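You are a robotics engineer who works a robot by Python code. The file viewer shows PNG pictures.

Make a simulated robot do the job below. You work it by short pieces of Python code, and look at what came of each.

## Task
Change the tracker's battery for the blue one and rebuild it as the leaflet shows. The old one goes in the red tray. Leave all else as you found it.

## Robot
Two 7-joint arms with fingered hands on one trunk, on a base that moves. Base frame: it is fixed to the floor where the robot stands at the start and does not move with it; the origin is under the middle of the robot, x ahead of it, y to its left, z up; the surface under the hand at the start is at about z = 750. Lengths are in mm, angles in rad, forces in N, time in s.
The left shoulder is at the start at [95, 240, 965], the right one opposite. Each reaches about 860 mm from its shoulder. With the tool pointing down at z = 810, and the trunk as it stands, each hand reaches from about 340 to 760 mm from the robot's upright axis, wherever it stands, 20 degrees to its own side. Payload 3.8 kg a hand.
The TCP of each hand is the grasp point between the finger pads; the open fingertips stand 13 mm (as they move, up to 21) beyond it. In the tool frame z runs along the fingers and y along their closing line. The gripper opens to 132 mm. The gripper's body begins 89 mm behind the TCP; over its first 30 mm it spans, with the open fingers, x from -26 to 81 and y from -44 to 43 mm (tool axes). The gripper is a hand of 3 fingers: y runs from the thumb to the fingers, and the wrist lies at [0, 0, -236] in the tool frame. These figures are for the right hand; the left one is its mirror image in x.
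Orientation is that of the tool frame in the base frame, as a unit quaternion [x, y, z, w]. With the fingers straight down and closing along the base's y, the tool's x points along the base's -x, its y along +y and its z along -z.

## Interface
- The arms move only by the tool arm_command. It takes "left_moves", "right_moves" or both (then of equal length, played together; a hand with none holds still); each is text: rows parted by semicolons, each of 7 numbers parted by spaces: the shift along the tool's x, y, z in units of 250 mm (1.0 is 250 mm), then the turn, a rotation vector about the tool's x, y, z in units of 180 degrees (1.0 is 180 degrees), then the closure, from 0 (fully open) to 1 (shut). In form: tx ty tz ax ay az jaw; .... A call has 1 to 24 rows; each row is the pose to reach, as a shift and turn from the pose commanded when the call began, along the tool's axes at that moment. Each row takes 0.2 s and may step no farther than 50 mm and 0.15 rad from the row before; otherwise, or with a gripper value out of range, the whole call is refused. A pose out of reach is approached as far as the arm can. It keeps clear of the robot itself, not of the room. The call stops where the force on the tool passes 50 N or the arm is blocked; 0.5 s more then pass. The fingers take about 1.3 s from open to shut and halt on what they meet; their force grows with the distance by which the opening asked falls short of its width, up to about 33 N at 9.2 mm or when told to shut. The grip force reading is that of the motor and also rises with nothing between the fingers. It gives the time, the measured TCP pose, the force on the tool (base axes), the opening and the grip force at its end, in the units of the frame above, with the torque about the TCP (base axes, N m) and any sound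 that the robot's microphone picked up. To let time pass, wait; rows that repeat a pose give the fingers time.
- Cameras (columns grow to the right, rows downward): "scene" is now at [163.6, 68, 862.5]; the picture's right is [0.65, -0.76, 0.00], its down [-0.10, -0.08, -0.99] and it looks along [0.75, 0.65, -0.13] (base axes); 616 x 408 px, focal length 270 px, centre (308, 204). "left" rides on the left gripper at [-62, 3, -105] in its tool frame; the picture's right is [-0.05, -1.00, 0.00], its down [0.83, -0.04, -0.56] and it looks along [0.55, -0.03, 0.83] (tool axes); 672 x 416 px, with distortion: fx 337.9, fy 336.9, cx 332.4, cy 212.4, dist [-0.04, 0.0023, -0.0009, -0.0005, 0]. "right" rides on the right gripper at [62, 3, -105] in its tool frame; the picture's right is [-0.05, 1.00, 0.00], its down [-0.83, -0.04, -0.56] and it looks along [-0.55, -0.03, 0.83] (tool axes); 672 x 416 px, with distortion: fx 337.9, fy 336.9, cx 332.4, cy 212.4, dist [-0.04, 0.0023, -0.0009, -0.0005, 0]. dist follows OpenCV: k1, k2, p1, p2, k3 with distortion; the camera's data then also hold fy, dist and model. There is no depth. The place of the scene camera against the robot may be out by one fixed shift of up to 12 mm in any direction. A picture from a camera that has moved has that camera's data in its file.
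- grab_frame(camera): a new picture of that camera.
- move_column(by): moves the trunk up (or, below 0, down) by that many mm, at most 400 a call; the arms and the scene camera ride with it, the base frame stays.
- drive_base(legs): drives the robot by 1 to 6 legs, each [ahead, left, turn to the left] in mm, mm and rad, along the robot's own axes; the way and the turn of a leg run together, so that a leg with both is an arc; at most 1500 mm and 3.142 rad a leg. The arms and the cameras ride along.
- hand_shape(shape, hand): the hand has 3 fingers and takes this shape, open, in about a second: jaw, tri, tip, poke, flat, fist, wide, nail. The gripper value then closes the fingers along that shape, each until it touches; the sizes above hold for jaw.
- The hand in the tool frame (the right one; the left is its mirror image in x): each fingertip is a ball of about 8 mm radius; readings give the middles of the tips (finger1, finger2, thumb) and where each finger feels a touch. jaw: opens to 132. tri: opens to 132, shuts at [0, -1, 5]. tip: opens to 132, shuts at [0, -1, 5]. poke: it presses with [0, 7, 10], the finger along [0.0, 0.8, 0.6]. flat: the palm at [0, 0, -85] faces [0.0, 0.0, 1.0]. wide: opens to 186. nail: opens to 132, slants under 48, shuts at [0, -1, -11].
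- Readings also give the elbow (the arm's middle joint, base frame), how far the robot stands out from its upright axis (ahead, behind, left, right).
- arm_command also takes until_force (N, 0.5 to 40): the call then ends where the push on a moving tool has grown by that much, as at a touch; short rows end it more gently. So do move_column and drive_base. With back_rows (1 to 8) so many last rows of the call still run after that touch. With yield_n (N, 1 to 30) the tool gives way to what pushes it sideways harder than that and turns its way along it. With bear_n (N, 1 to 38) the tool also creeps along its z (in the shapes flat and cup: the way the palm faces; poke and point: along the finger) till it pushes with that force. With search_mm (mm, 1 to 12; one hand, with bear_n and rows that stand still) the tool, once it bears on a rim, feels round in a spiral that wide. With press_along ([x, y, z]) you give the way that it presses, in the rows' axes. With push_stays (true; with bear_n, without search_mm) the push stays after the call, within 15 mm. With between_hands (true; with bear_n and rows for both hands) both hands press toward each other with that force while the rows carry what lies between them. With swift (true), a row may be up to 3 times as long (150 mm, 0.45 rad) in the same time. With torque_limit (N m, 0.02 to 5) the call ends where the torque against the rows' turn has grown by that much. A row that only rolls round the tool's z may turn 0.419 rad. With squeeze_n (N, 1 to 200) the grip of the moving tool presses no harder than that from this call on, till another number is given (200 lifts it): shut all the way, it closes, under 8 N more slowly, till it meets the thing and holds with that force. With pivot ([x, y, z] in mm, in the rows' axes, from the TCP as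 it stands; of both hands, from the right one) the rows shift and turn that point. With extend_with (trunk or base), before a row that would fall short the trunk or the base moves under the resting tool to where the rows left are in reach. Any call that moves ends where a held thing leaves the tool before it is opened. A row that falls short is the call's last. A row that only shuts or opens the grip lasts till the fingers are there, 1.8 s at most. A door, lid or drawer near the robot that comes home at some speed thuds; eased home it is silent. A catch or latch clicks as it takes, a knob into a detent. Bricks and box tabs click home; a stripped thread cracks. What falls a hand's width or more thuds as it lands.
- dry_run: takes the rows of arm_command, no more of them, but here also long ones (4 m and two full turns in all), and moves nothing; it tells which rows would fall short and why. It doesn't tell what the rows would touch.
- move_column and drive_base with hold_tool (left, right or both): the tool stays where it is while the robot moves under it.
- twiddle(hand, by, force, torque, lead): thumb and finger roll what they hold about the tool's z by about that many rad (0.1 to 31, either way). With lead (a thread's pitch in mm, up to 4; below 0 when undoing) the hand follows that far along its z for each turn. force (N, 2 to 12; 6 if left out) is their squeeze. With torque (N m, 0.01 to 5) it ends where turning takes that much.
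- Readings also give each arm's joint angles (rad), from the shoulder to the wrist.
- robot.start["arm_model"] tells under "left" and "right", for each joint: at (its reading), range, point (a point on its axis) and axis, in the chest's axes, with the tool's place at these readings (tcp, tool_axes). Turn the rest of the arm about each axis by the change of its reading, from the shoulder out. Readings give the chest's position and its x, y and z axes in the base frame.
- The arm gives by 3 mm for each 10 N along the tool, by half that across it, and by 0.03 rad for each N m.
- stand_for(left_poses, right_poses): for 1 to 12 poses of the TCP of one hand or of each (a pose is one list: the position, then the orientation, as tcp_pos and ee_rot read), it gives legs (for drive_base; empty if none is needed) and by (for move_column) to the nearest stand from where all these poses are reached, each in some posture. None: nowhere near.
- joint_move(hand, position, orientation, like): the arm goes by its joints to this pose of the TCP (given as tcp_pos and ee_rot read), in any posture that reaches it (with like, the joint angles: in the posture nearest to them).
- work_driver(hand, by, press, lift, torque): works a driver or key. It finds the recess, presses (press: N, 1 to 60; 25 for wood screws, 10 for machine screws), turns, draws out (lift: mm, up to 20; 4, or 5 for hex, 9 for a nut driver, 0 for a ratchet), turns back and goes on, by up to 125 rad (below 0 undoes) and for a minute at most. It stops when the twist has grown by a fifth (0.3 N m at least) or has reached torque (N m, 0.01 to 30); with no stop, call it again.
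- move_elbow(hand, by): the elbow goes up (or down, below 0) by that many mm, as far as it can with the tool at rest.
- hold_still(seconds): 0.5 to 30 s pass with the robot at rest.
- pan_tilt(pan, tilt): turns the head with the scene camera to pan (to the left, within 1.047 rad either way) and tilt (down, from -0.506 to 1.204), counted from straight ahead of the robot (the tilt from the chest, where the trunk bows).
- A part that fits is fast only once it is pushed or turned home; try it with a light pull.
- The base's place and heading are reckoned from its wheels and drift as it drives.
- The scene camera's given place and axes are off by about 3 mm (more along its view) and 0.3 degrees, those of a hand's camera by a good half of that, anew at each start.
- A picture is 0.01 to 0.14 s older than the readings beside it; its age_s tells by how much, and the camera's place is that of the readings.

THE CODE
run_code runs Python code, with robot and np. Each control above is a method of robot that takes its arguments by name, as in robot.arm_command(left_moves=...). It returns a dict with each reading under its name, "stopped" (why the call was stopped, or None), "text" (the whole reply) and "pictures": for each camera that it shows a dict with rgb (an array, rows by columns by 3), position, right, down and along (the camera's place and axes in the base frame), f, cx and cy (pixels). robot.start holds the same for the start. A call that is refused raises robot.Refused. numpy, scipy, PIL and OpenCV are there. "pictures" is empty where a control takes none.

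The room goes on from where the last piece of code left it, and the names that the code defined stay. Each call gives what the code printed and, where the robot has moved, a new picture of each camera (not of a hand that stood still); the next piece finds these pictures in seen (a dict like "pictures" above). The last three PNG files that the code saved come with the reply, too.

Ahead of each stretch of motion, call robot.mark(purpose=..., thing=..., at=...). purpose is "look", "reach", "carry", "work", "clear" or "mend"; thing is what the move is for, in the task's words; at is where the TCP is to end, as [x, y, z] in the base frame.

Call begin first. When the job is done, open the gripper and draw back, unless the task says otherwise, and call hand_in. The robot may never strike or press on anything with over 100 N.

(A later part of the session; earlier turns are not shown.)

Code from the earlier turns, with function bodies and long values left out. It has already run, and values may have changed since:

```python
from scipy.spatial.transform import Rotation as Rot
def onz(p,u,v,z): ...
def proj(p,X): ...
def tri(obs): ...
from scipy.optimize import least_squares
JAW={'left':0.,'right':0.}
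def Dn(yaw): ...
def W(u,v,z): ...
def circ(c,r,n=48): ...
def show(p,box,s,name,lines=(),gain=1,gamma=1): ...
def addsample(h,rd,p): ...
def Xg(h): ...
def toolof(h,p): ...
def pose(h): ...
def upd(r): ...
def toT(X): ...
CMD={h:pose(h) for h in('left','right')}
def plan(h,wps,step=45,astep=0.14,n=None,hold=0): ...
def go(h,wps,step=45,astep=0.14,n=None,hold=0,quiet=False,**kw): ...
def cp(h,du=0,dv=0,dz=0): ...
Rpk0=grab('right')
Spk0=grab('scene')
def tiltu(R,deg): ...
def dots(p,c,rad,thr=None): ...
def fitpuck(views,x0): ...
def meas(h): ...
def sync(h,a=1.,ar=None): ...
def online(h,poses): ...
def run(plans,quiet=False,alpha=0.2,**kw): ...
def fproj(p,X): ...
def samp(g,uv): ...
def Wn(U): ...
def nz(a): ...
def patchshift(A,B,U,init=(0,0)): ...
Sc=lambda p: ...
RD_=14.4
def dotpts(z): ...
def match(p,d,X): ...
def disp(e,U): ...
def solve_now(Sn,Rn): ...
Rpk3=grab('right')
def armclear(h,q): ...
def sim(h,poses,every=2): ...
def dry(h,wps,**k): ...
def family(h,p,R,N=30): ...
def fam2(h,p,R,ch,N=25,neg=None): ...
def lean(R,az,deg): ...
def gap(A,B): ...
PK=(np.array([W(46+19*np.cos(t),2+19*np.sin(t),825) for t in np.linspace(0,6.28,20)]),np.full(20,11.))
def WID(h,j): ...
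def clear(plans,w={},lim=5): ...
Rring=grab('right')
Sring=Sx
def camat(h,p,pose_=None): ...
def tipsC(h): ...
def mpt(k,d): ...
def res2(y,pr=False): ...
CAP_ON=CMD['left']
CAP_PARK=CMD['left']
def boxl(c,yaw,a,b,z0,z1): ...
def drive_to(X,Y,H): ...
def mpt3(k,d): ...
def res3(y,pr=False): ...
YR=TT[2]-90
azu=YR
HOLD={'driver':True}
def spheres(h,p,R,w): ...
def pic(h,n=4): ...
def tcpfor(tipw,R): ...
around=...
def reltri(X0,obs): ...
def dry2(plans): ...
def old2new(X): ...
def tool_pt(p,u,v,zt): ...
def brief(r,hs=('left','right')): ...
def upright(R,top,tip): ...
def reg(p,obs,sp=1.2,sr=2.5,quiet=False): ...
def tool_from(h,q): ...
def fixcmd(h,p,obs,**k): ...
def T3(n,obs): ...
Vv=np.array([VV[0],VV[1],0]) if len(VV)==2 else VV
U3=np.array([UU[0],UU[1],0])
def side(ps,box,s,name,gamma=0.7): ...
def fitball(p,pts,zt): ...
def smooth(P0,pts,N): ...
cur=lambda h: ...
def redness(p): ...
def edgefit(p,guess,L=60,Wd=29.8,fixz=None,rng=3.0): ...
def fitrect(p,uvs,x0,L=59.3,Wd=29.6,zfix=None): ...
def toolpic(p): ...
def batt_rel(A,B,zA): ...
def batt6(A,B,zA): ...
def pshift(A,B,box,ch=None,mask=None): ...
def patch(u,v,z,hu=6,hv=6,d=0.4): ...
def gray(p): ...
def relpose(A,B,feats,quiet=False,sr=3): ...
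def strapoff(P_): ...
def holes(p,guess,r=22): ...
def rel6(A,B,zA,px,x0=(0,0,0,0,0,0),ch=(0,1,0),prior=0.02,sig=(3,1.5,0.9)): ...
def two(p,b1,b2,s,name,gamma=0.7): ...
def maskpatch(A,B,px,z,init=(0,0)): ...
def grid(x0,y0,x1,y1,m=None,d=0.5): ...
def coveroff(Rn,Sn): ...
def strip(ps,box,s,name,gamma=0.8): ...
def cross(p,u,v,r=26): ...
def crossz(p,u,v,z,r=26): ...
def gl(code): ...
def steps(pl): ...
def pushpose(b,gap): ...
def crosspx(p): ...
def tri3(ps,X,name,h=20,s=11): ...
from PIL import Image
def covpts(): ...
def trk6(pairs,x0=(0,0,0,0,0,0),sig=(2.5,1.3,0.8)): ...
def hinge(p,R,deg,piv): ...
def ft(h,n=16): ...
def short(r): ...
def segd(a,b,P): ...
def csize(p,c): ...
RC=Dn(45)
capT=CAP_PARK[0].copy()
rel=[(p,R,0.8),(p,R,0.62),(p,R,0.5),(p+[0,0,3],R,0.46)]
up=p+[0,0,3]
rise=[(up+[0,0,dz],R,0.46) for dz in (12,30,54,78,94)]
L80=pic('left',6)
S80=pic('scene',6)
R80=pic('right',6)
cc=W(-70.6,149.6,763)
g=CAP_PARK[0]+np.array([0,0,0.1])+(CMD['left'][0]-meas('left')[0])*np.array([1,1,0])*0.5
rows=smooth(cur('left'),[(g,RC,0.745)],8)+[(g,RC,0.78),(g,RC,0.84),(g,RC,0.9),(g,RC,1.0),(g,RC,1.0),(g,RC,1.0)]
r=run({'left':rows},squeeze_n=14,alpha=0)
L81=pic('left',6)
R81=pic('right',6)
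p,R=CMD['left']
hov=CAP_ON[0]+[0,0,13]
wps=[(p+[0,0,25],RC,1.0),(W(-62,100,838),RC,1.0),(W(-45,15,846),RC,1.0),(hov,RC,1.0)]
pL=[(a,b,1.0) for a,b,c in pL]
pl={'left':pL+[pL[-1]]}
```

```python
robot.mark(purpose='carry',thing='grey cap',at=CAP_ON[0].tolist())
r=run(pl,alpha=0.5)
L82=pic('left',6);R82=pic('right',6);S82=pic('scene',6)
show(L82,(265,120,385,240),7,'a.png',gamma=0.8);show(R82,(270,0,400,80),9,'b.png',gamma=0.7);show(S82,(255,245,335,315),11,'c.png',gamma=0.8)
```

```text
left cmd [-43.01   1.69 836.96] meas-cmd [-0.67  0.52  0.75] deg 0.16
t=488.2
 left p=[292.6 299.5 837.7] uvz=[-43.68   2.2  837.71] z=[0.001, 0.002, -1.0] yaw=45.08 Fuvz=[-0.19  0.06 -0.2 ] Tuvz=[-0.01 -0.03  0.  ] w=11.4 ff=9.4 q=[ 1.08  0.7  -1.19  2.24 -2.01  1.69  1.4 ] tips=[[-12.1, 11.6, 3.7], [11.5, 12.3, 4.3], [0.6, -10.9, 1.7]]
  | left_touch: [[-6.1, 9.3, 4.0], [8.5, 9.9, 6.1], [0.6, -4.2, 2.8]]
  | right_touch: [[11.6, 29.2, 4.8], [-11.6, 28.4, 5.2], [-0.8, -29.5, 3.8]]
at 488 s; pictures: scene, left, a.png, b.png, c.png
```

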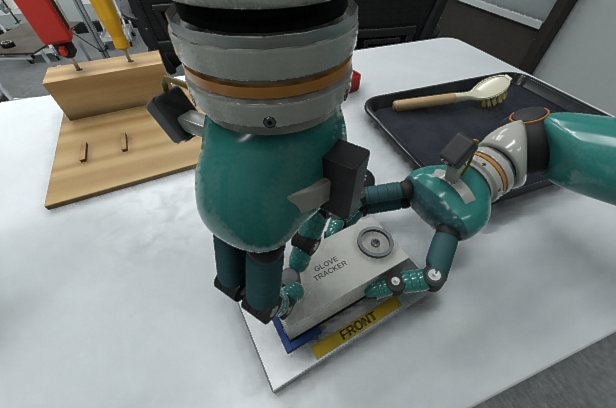

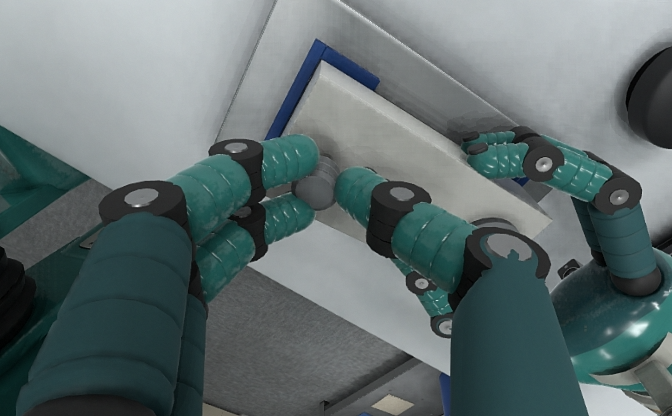

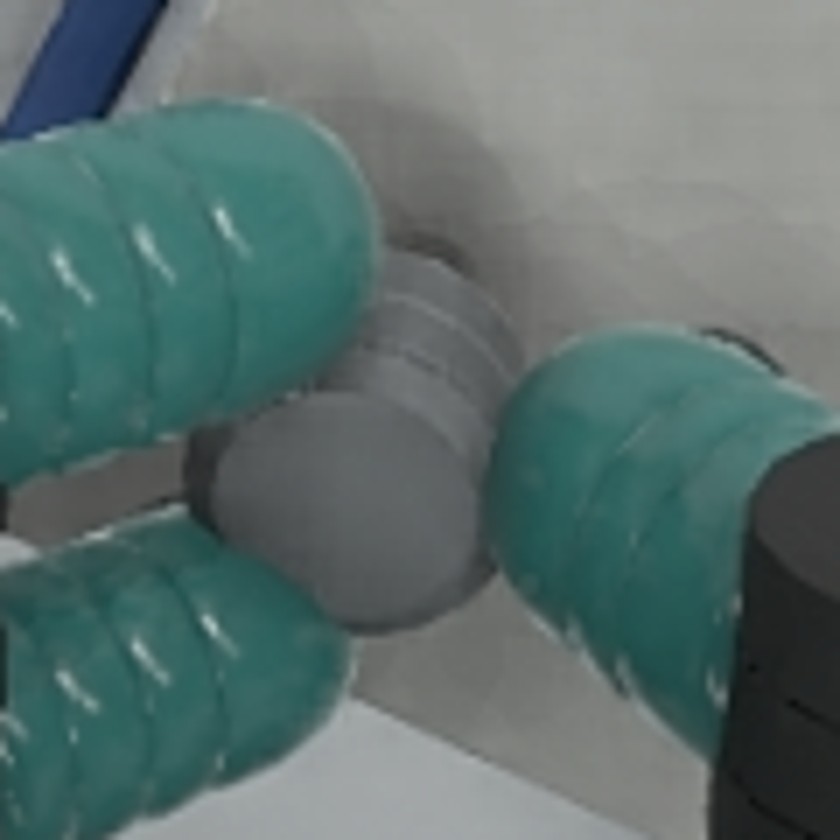

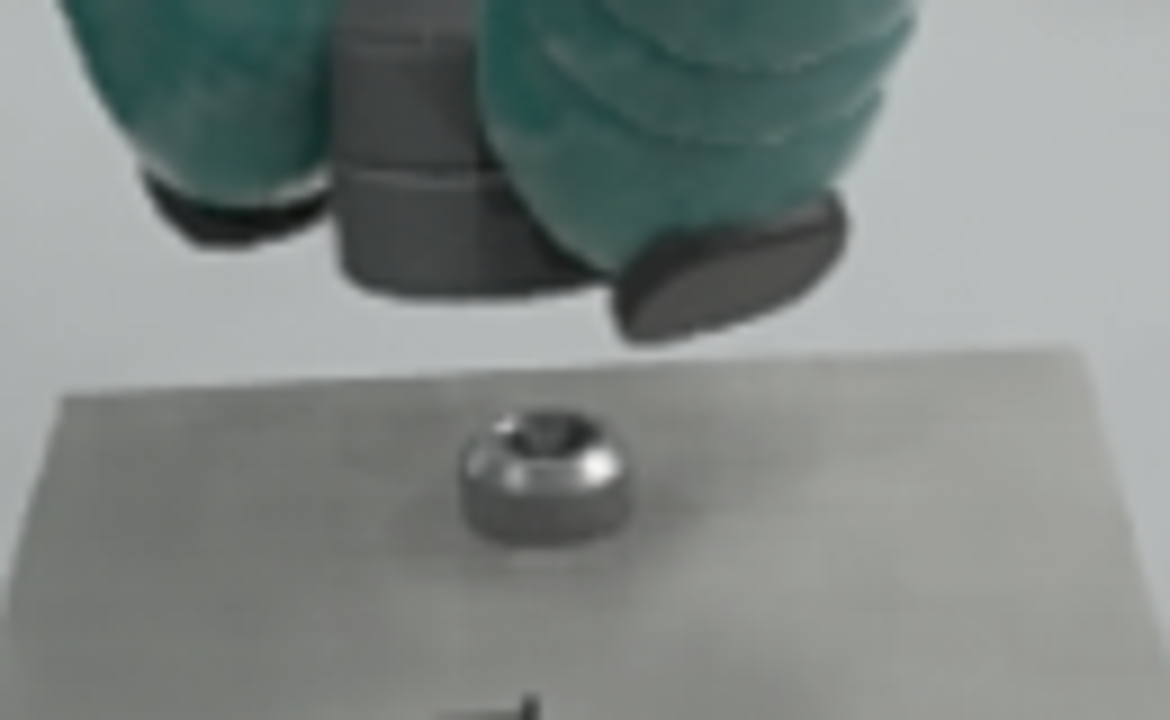

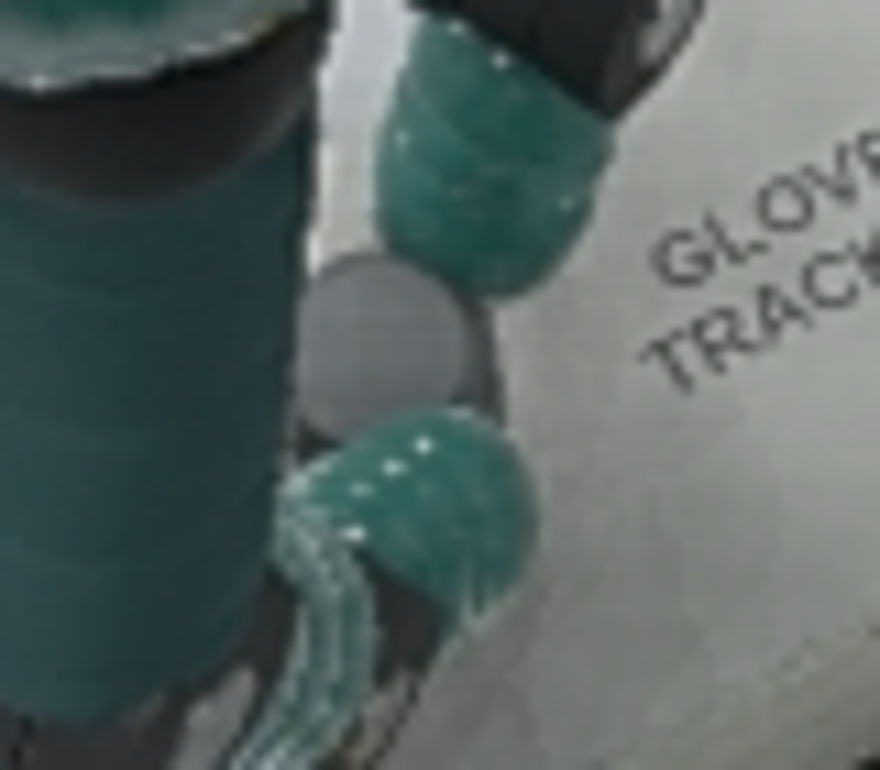

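```python
# screw head position as each camera sees it
sR=toT(onz(R82,270+546/9-.5,492/9-.5,811.3));print('screw R',sR)
def capm(c,z0,h=13.2):
    return [circ(W(c[0],c[1],z0),9),circ(W(c[0],c[1],z0+h-1.5),9),circ(W(c[0],c[1],z0+h),7)]
def headm(c): return [circ(W(c[0],c[1],809.6),4.7),circ(W(c[0],c[1],812.3),4.7)]
tL,RLm=L82['tool']
ct=tool_pt(L82,314.3,192.0,0.5);print(ct,toT(tL+RLm@ct), tool_pt(L81,318.7,190.8,0.5))
c=toT(tL+RLm@ct)
show(L82,(265,120,385,240),7,'a.png',capm(c,c[2]-13.2)+headm((-46.2,-0.2)),gamma=0.8)
show(R82,(270,0,400,80),9,'b.png',capm(c,c[2]-13.2)+headm((-46.2,-0.2)),gamma=0.7)
show(S82,(255,245,335,315),11,'c.png',capm(c,c[2]-13.2)+headm((-46.2,-0.2)),gamma=0.8)
```

```text
screw R [-43.46   0.68 811.3 ]
[0.83 6.06 0.5 ] [-48.35  -1.56 836.83] [0.24 4.47 0.5 ]
at 488 s; pictures: a.png, b.png, c.png
```

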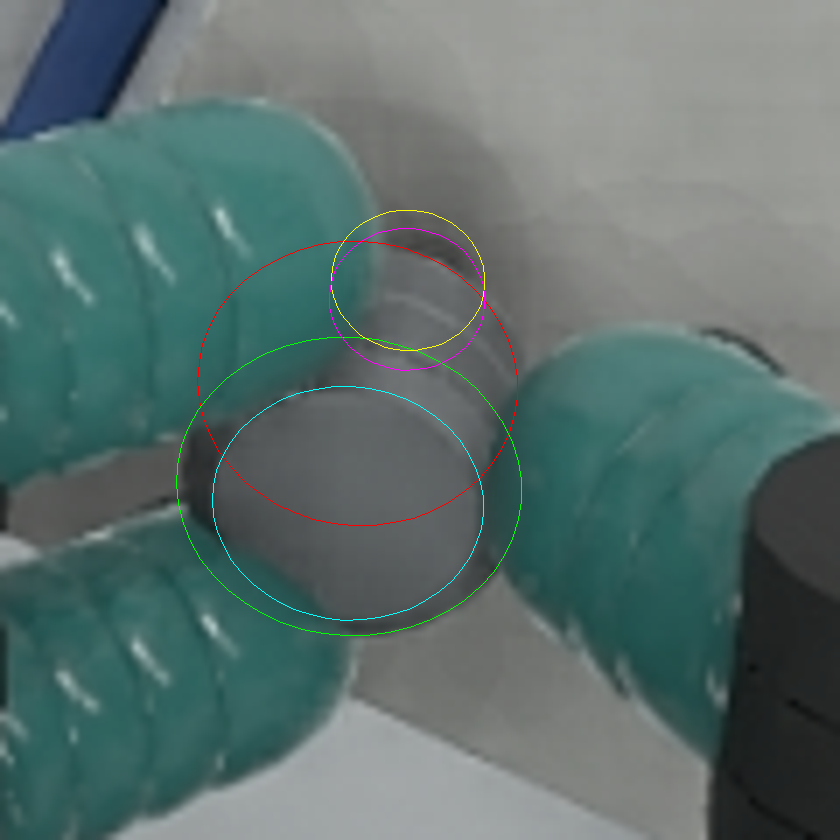

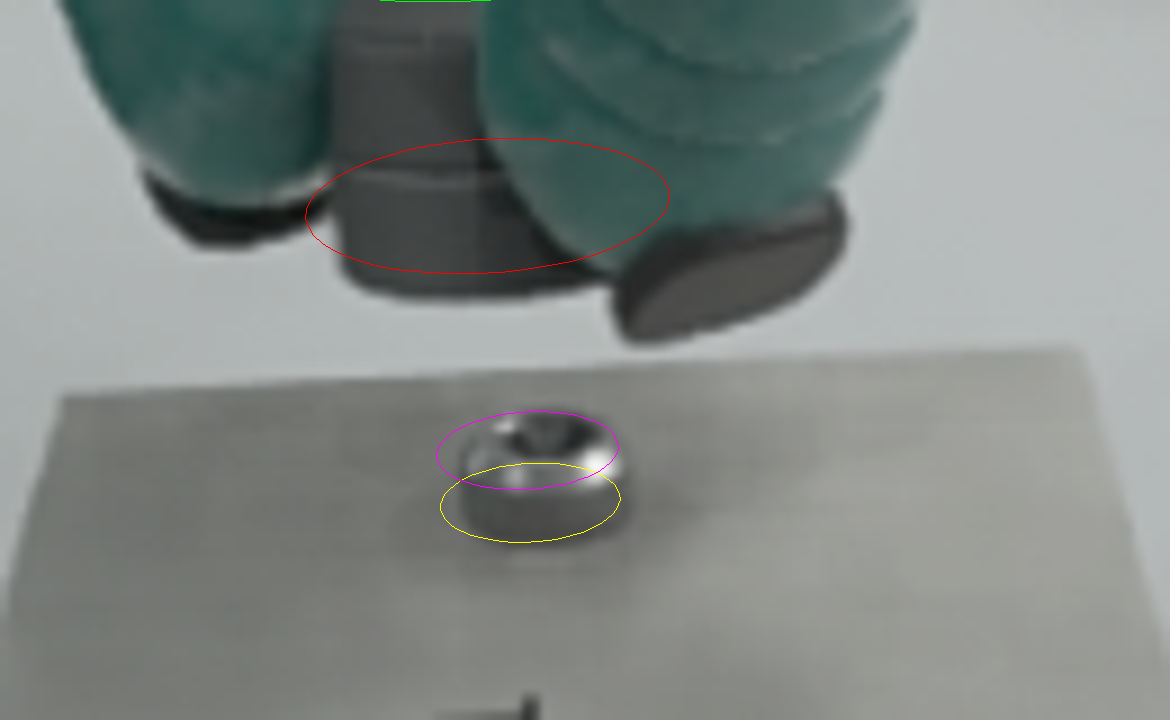

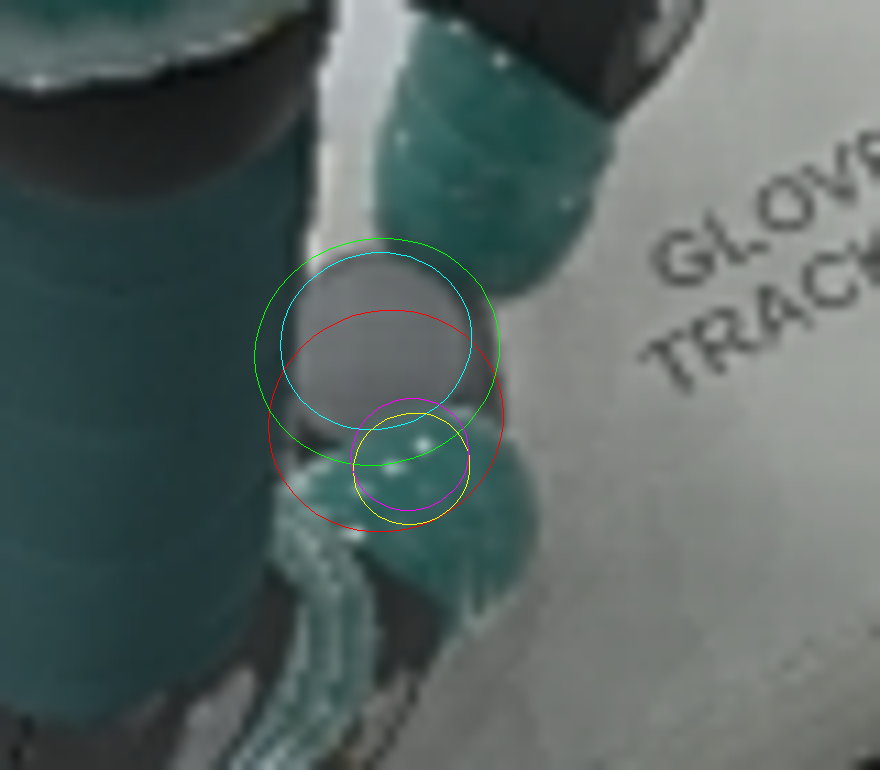

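```python
p,R=CMD['left'];CB=np.array([1.0,4.7,13.4])
b0=p+R@CB
R2=R@Rot.from_rotvec([np.radians(-3.5),0,0]).as_matrix()
print('top moves by (tool y)',R.T@((R2-R)@np.array([0,0,-13.])))
b1=b0+2.0*np.array(U3)+0.7*np.array(Vv)+[0,0,-7.5]
print(toT(b0),toT(b1),toT(b1-R2@CB))
```

```text
top moves by (tool y) [ 0.   -0.79  0.02]
[-47.06  -1.08 823.93] [-45.06  -0.38 816.43] [-40.63   3.02 829.53]
at 488 s; pictures: none, as the robot has not moved
```

```python
r=go('left',[(b1-R2@CB,R2,1.0)],n=4,hold=1,alpha=0.3)
L83=pic('left',6);R83=pic('right',6);S83=pic('scene',6)
side([L82,L83],(265,120,385,240),6,'a.png',gamma=0.8);side([R82,R83],(280,0,390,75),8,'b.png',gamma=0.7)
```

```text
left cmd [-40.63   3.02 829.53] meas-cmd [-0.   -0.08 -0.9 ] deg 0.40
t=489.5
 left p=[294.2 296.9 828.6] uvz=[-40.63   2.94 828.63] z=[-0.058, -0.032, -0.998] yaw=45.17 Fuvz=[ 0.13 -0.25 -0.3 ] Tuvz=[-0.01 -0.02 -0.01] w=11.4 ff=9.9 q=[ 1.08  0.68 -1.19  2.17 -1.96  1.68  1.35] tips=[[-12.1, 11.6, 3.7], [11.5, 12.3, 4.3], [0.6, -10.9, 1.7]]
  | left_touch: [[-7.5, 8.5, 4.5], [8.2, 10.3, 6.0], [0.8, -3.6, 3.4]]
  | right_touch: [[12.8, 29.6, 5.7], [-11.2, 28.8, 5.1], [0.0, -28.5, 3.6]]
at 490 s; pictures: scene, left, a.png, b.png
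```

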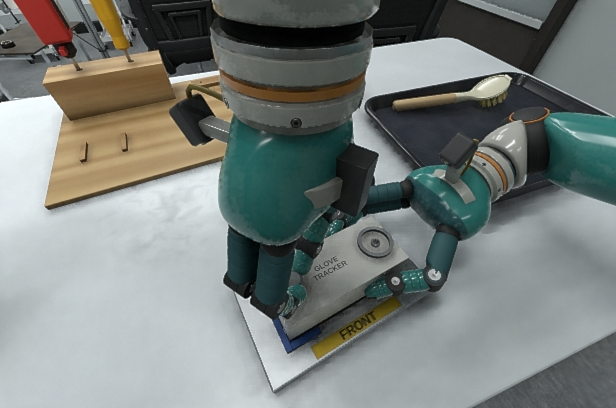

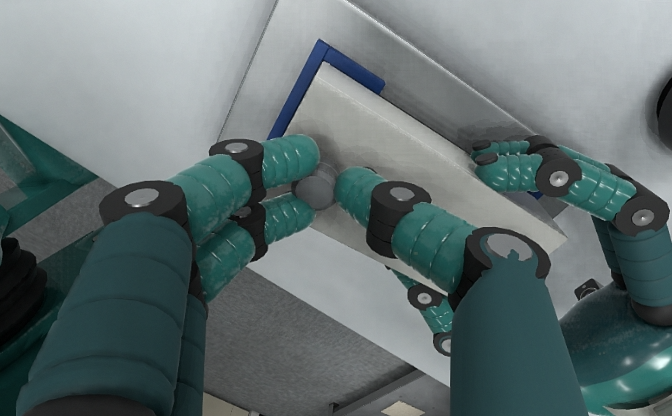

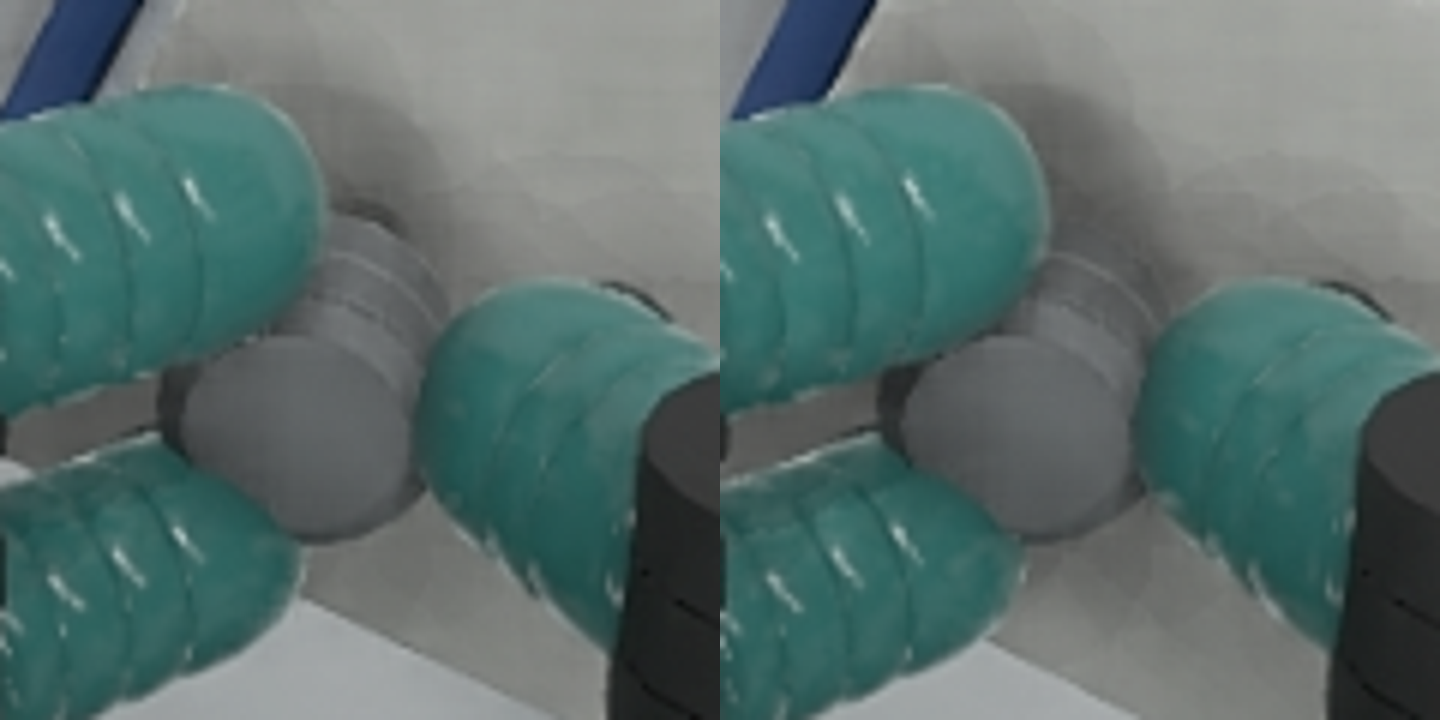

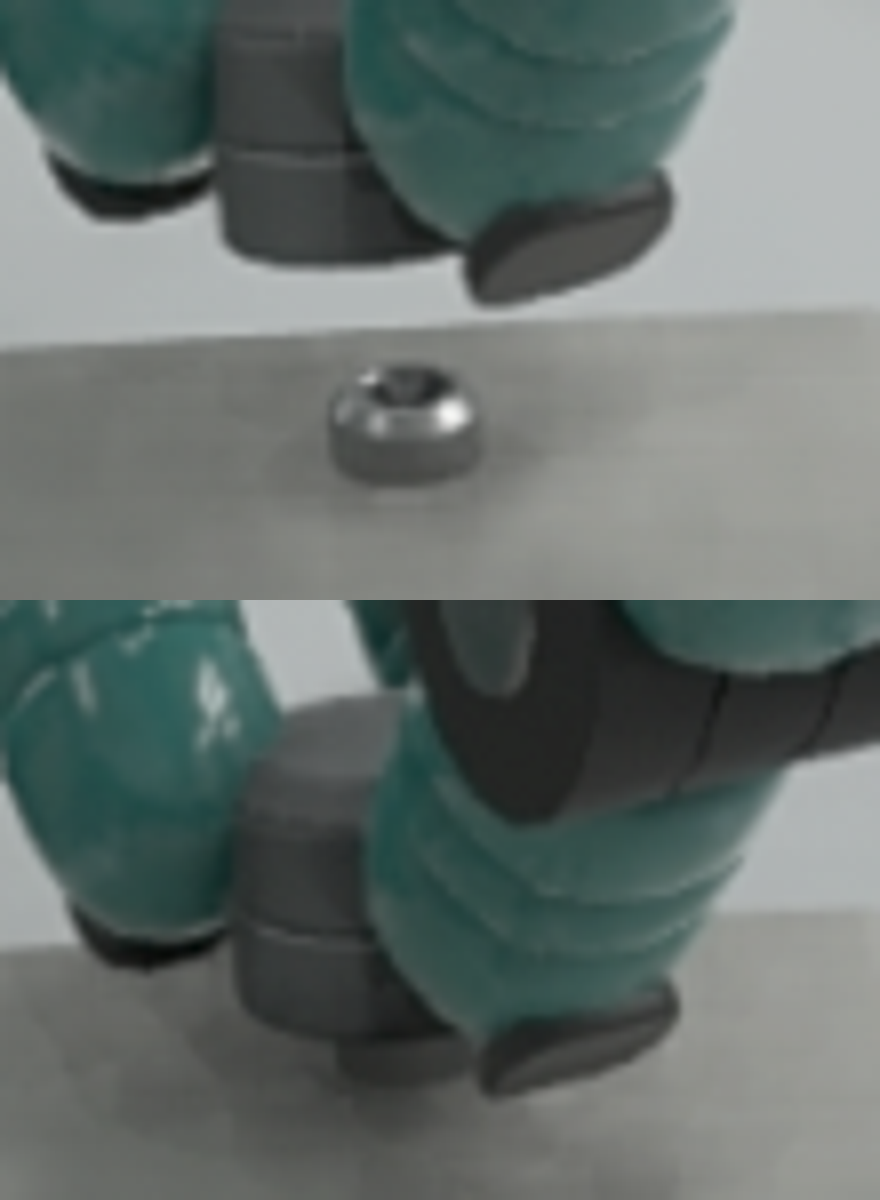

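```python
R=CMD['left'][1]
rows=[(cp('left',0,dv,dz),R,1.0) for dv,dz in [(0.4,-1.2),(0.5,-2.6),(0.5,-4),(0.5,-5.3),(0.5,-6.5),(0.5,-7.6),(0.5,-8.6),(0.5,-9.6),(0.5,-10.4)]]
robot.mark(purpose='work',thing='grey cap (press onto the left screw head)',at=cp('left',0,0.5,-6.5).tolist())
r=run({'left':rows},until_force=9,alpha=0)
L84=pic('left',6);R84=pic('right',6);S84=pic('scene',6)
side([L83,L84],(265,120,385,240),6,'a.png',gamma=0.8);side([R83,R84],(280,0,390,85),8,'b.png',gamma=0.7)
```

```text
left cmd [-40.63   3.49 824.7 ] meas-cmd [0.74 0.21 0.  ] deg 0.27
t=491.7
 left p=[295.2 296.4 824.7] uvz=[-39.89   3.71 824.7 ] z=[-0.058, -0.032, -0.998] yaw=45.12 Fuvz=[-1.03  2.01  0.5 ] Tuvz=[-0.02 -0.02  0.01] w=10.9 ff=14.0 q=[ 1.07  0.68 -1.2   2.16 -1.97  1.68  1.35] tips=[[-11.7, 10.5, 4.3], [11.3, 12.0, 4.5], [-0.2, -10.1, 2.2]]
  | left_touch: [[-7.0, 9.0, 3.8], [8.5, 9.6, 6.4], [0.8, -4.2, 3.7]]
  | right_touch: [[11.8, 28.6, 4.7], [-11.3, 28.1, 4.7], [-0.3, -29.2, 4.8]]
  | heard: snap
  STOPPED: stopped in row 8 (left hand): the force on the tool changed by as much as was asked; the commanded pose now li
at 492 s; pictures: scene, left, a.png, b.png
```

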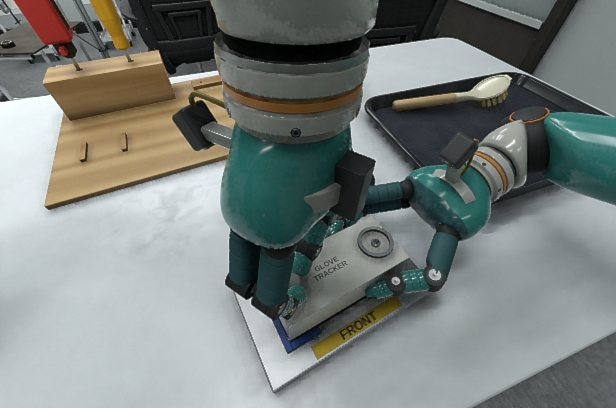

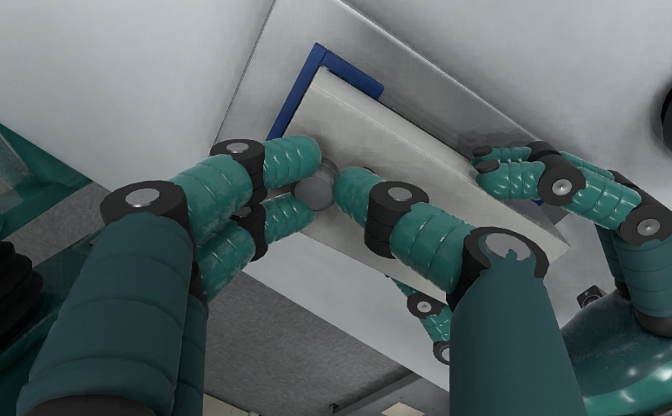

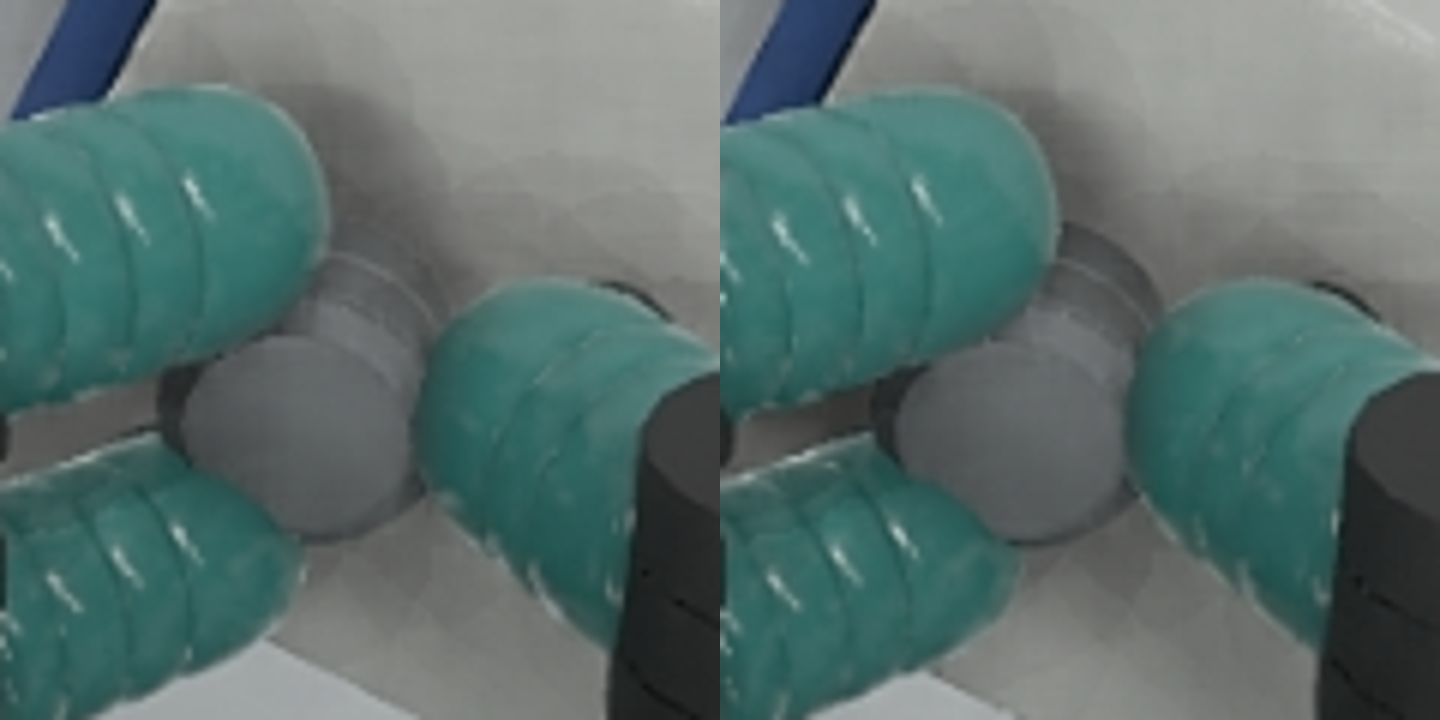

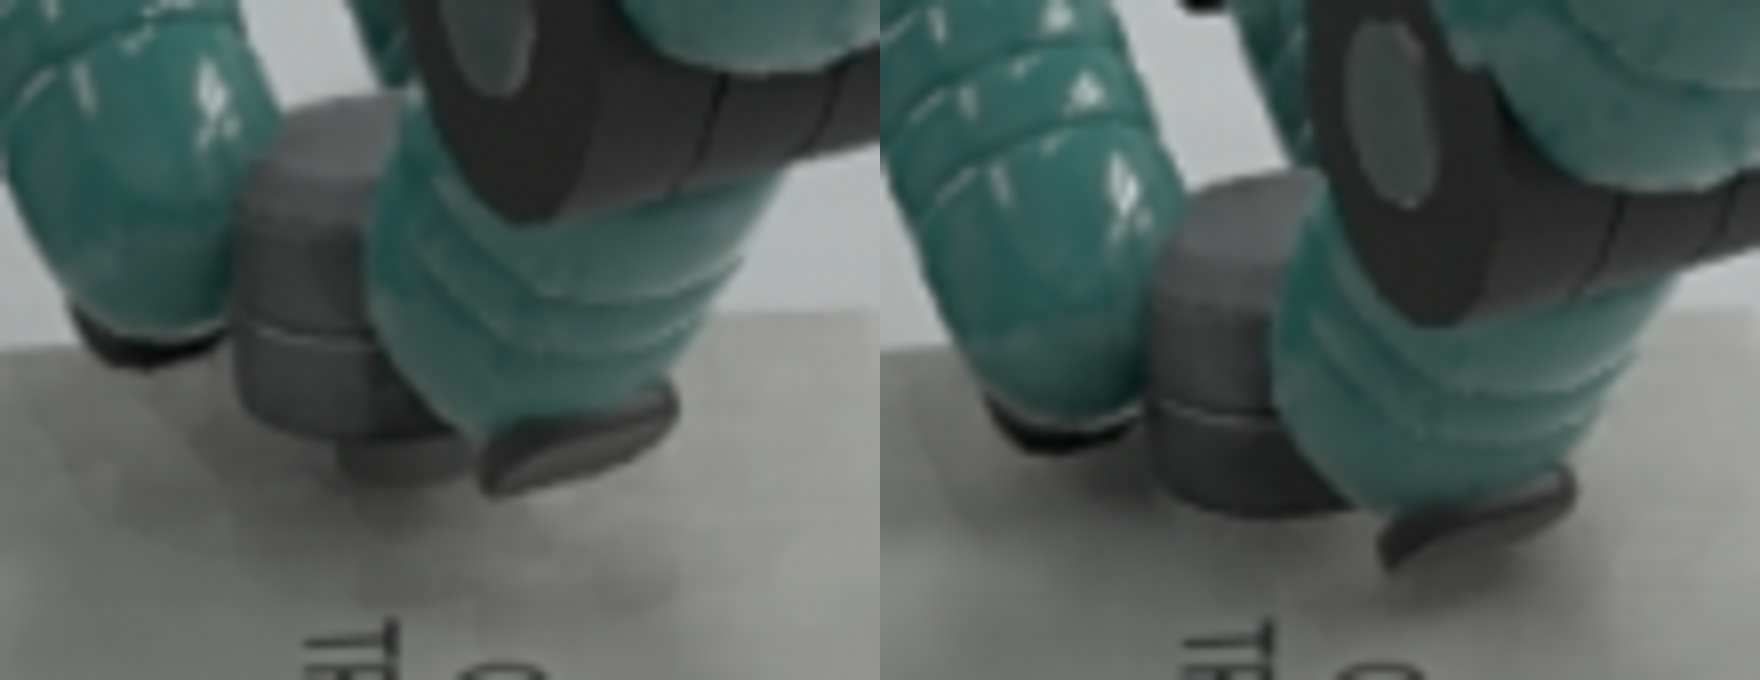

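```python
print(PK, RD_)
c0=proj(S80,W(110,112,780))[0];dS=dots(S80,c0,16)
def fitflat(views,x0,z=None):
    def f(x):
        t=np.radians(np.arange(12)*30+x[3]);P=np.array([W(x[0]+RD_*np.cos(a),x[1]+RD_*np.sin(a),x[2] if z is None else z) for a in t]);o=[]
        for p,d in views:
            uv=proj(p,P);D=d[:,None]-uv[None];o+=list(D[np.arange(len(d)),np.argmin((D**2).sum(2),1)].ravel())
        return np.array(o)
    s=min((least_squares(f,[*x0,a]) for a in (0,10,20)),key=lambda s:s.cost);return s.x,np.sqrt(np.mean(s.fun**2))
print(fitflat([(S80,dS)],(110,112,780),780))
sync('right')
pR0,RR0=CMD['right'];pL0,RL0=CMD['left'];RP=Dn(YR)
relL=[(pL0,RL0,0.86),(pL0,RL0,0.76),(pL0+[0,0,2],RL0,0.70)]
relR=[(pR0,RR0,0.56),(pR0,RR0,0.47),(pR0,RR0,0.40)]
LV=Dn(55)
pL=smooth(relL[-1],[(pL0+[0,0,28],RL0,0.6),(W(-52,50,872),Dn(50),0.45),(W(-65,125,880),LV,0.3)],13)
pR=smooth(relR[-1],[(cp('right',22,0,35),lean(RP,azu,68),0.34),(W(85,30,862),lean(RP,azu,35),0.3),(W(110,105,840),RP,0.3),(W(110,111,815),RP,0.32)],20)
pl={'left':relL+pL,'right':relR+pR}
print(steps(pl),clear(pl),dry2(pl));sim('right',pR,4)
print(clear({'left':[pL[-1]],'right':[(W(46,0,827),RP,0.4)]}))
```

```text
(array([[323.92, 192.67, 825.  ],
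       [329.49, 195.5 , 825.  ],
       [333.84, 199.99, 825.  ],
       [336.51, 205.64, 825.  ],
       [337.19, 211.86, 825.  ],
       [335.82, 217.96, 825.  ],
       [332.54, 223.28, 825.  ],
       [327.72, 227.25, 825.  ],
       [321.86, 229.44, 825.  ],
       [315.61, 229.62, 825.  ],
       [309.65, 227.75, 825.  ],
       [304.61, 224.05, 825.  ],
       [301.04, 218.92, 825.  ],
       [299.34, 212.9 , 825.  ],
       [299.68, 206.66, 825.  ],
       [302.02, 200.87, 825.  ],
       [306.12, 196.15, 825.  ],
       [311.53, 193.01, 825.  ],
       [317.66, 191.81, 825.  ],
       [323.86, 192.65, 825.  ]]), array([11., 11., 11., 11., 11., 11., 11., 11., 11., 11., 11., 11., 11., 11., 11., 11., 11., 11., 11., 11.])) 14.4
(array([109.44, 114.02, 780.02,  -0.7 ]), np.float64(1.7857712933951184))
left 16 max step 16 mm 0.032 rad total turn 11
right 23 max step 15 mm 0.110 rad total turn 75
gaps [34, 31, 32, 33, 35, 39, 38, 39, 46, 55, 64, 73, 84, 89, 87, 76, 66, 59, 49, 46, 43, 42, 42]
['every row is in reach']
True (True, [34, 31, 32, 33, 35, 39, 38, 39, 46, 55, 64, 73, 84, 89, 87, 76, 66, 59, 49, 46, 43, 42, 42]) True
0 [ 29.   1. 794.] e0.0 [ 0.96  0.34 -1.05  0.85  2.23 -1.62 -0.41] elbow [114.  -6. 981.] leaflet 406
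4 [ 49.   1. 826.] e0.0 [ 1.    0.46 -1.04  1.07  2.2  -1.54 -0.26] elbow [ 105.  -41. 1003.] leaflet 427
8 [ 76.  23. 853.] e0.0 [ 1.18  0.58 -1.12  1.36  1.95 -1.39  0.05] elbow [ 122.  -71. 1064.] leaflet 452
12 [ 97.  66. 851.] e0.0 [ 1.39  0.49 -1.27  1.4   1.65 -1.36  0.31] elbow [ 169.  -44. 1113.] leaflet 469
16 [110. 108. 829.] e0.0 [ 1.5   0.32 -1.41  1.26  1.43 -1.37  0.43] elbow [ 206.   10. 1128.] leaflet 478
19 [110. 111. 815.] e0.0 [ 1.49  0.29 -1.42  1.22  1.42 -1.35  0.42] elbow [ 207.   16. 1120.] leaflet 478
gaps [69]
(True, [69])
at 492 s; pictures: scene
```

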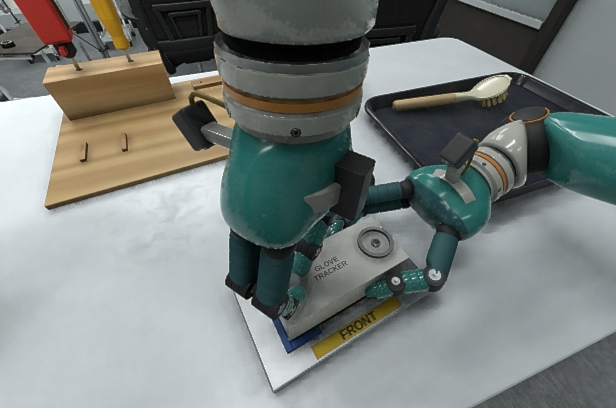

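```python
robot.mark(purpose='clear',thing='grey cap and tracker',at=pL[-1][0].tolist())
r=run({'left':relL,'right':relR},alpha=0,quiet=True);print(r['stopped'],r.get('heard'),r['left_grip_width'],r['right_grip_width'])
assert not r['stopped']
robot.mark(purpose='reach',thing='black puck',at=W(110,112,768).tolist())
r=run({'left':pL,'right':pR},alpha=0.5)
L85=pic('left',6);R85=pic('right',6);S85=pic('scene',6)
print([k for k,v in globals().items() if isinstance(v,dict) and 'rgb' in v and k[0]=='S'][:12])
```

```text
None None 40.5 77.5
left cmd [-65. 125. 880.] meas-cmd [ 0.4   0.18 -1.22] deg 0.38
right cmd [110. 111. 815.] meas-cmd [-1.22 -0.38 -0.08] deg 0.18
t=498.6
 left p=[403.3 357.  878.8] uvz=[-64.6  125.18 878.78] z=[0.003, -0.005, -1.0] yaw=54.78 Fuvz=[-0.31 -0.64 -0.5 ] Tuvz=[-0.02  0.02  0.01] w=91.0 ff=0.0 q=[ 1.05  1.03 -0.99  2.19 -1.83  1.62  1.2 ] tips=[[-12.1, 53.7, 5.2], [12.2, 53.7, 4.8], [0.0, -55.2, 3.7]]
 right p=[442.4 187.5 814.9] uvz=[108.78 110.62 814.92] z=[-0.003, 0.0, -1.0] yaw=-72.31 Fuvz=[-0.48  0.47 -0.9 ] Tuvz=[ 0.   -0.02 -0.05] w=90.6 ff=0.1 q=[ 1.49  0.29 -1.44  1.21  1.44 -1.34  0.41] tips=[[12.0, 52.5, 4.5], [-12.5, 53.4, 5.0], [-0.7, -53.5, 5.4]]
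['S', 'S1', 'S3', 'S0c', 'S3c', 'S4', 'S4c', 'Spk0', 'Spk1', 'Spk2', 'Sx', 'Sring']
at 499 s; pictures: scene, right, left
```

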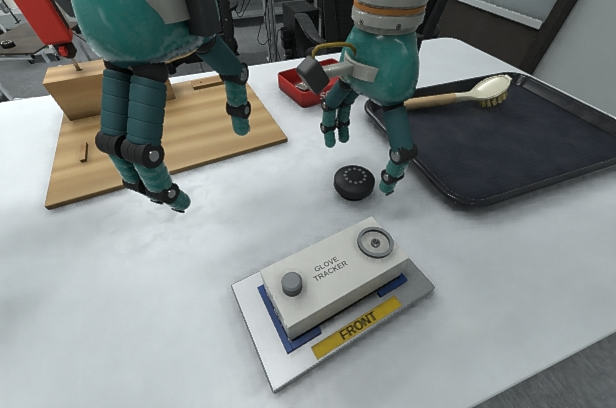

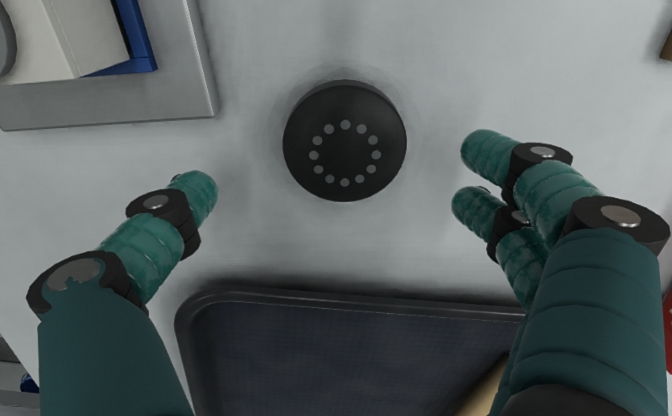

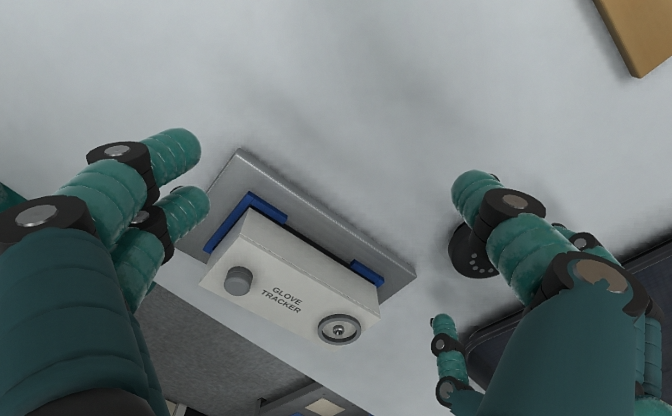

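```python
dR=dots(R85,(345,153),48);print(len(dR))
xp,e=fitflat([(R85,dR)],(110,112,780));print(xp,e)
xp2,e=fitflat([(R85,dR)],(110,112,780),780.3);print(xp2,e)
for k,v in list(globals().items()):
    if isinstance(v,dict) and 'rgb' in v and ('pk' in k or 'ring' in k or k in('Sx','S3','S4','S3c','S4c')): print(k,toT(v['position']).round(),v['along'],toT(v['tool'][0]) if 'tool' in v else '')
strip([Spk0,Sring,S85],(230,185,450,380),2.8,'a.png')
```

```text
12
[112.6  115.46 775.94  -2.44] 0.04177414369247897
[110.7  115.39 786.02  27.56] 0.6608122074747077
S3 [ -53. -108. 1024.] [ 0.65 -0.14 -0.75] 
S3c [ -60. -110. 1033.] [ 0.64 -0.13 -0.76] 
S4 [ -53. -108. 1023.] [ 0.65 -0.14 -0.75] 
S4c [ -60. -110. 1033.] [ 0.64 -0.13 -0.76] 
Rpk0 [-15.   3. 932.] [ 0.14 -0.54 -0.83] 
Spk0 [ -53. -109. 1024.] [ 0.65 -0.14 -0.75] 
Spk1 [ -53. -108. 1024.] [ 0.65 -0.14 -0.75] 
Spk2 [ -53. -108. 1024.] [ 0.65 -0.14 -0.75] 
Rpk2 [-17.   3. 936.] [ 0.14 -0.54 -0.83] 
Rpk3 [-14.   2. 929.] [ 0.14 -0.54 -0.83] 
Sx [ -53. -108. 1024.] [ 0.65 -0.14 -0.75] 
Rring [ 11.  34. 968.] [ 0.14 -0.54 -0.83] 
Sring [ -53. -108. 1024.] [ 0.65 -0.14 -0.75] 
Lring [-26. 164. 948.] [-0.79  0.07 -0.61] 
Rring_c [ 11.  36. 968.] [ 0.14 -0.54 -0.83] [ 72.86  32.09 862.23]
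Lring_c [-26. 164. 948.] [-0.79  0.06 -0.61] [-59.1   78.22 868.1 ]
at 499 s; pictures: a.png
```

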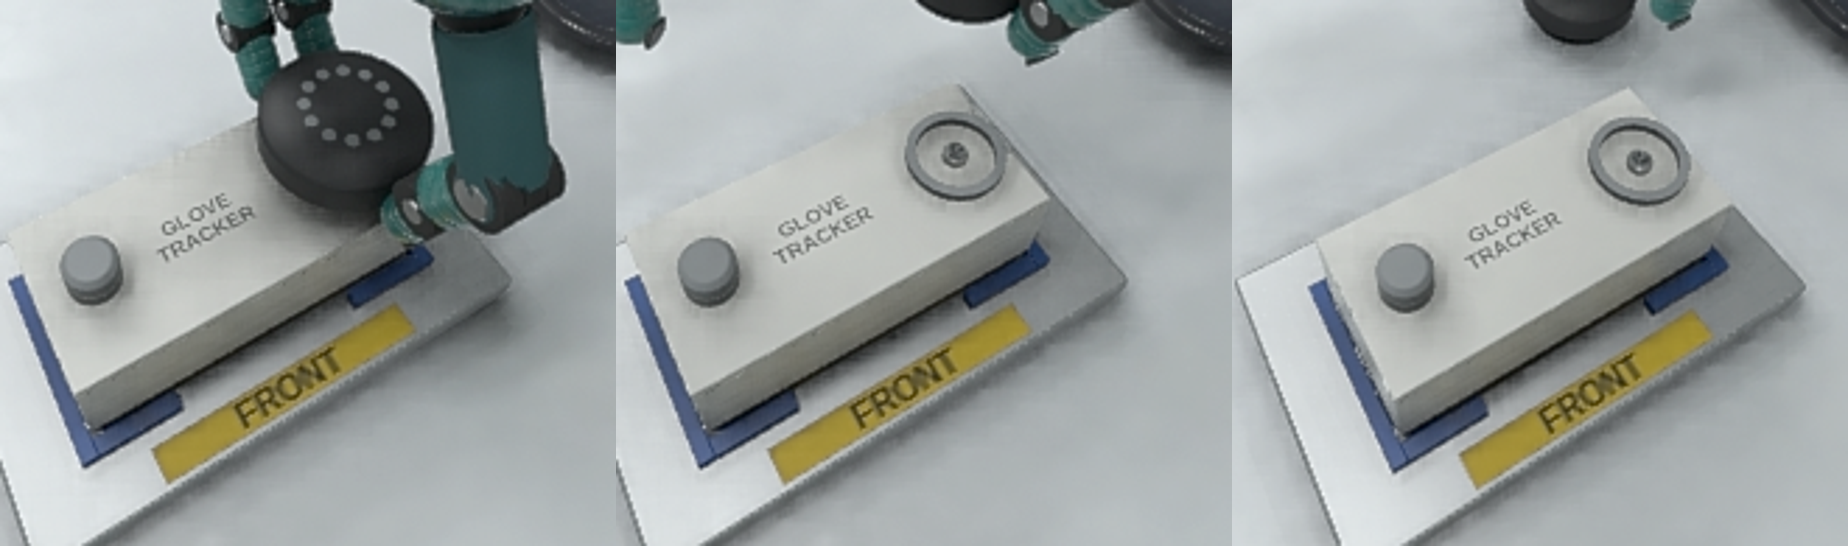

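```python
dS=dots(S85,(355,175),13);print(len(dS),fitflat([(S85,dS)],(110,112,780)))
print(fitflat([(R85,dR),(S85,dS)],(110,112,780)))
X,e=tri([(R85,*dR.mean(0)),(S85,*dS.mean(0))]);print(toT(X),e)
for P in (Rpk0,Rpk3,Rring):
    Image.fromarray(P['rgb']).save('t.png')
strip([Rpk0,Rpk3,Rring],(180,40,500,330),1.9,'a.png')
show(R85,(270,65,420,215),6,'b.png',[circ(W(xp[0],xp[1],z),r_) for z,r_ in ((750,20),(758,29),(768,29))],gamma=0.6)
```

```text
12 (array([114.02, 119.66, 774.74,  27.41]), np.float64(0.041930007932286135))
(array([111.17, 115.46, 779.1 ,  -2.45]), np.float64(0.44333577512331224))
[110.42 115.46 779.69] [array([ 0.1, -0.3]), array([ 0.1, -0. ])]
at 499 s; pictures: t.png, a.png, b.png
```

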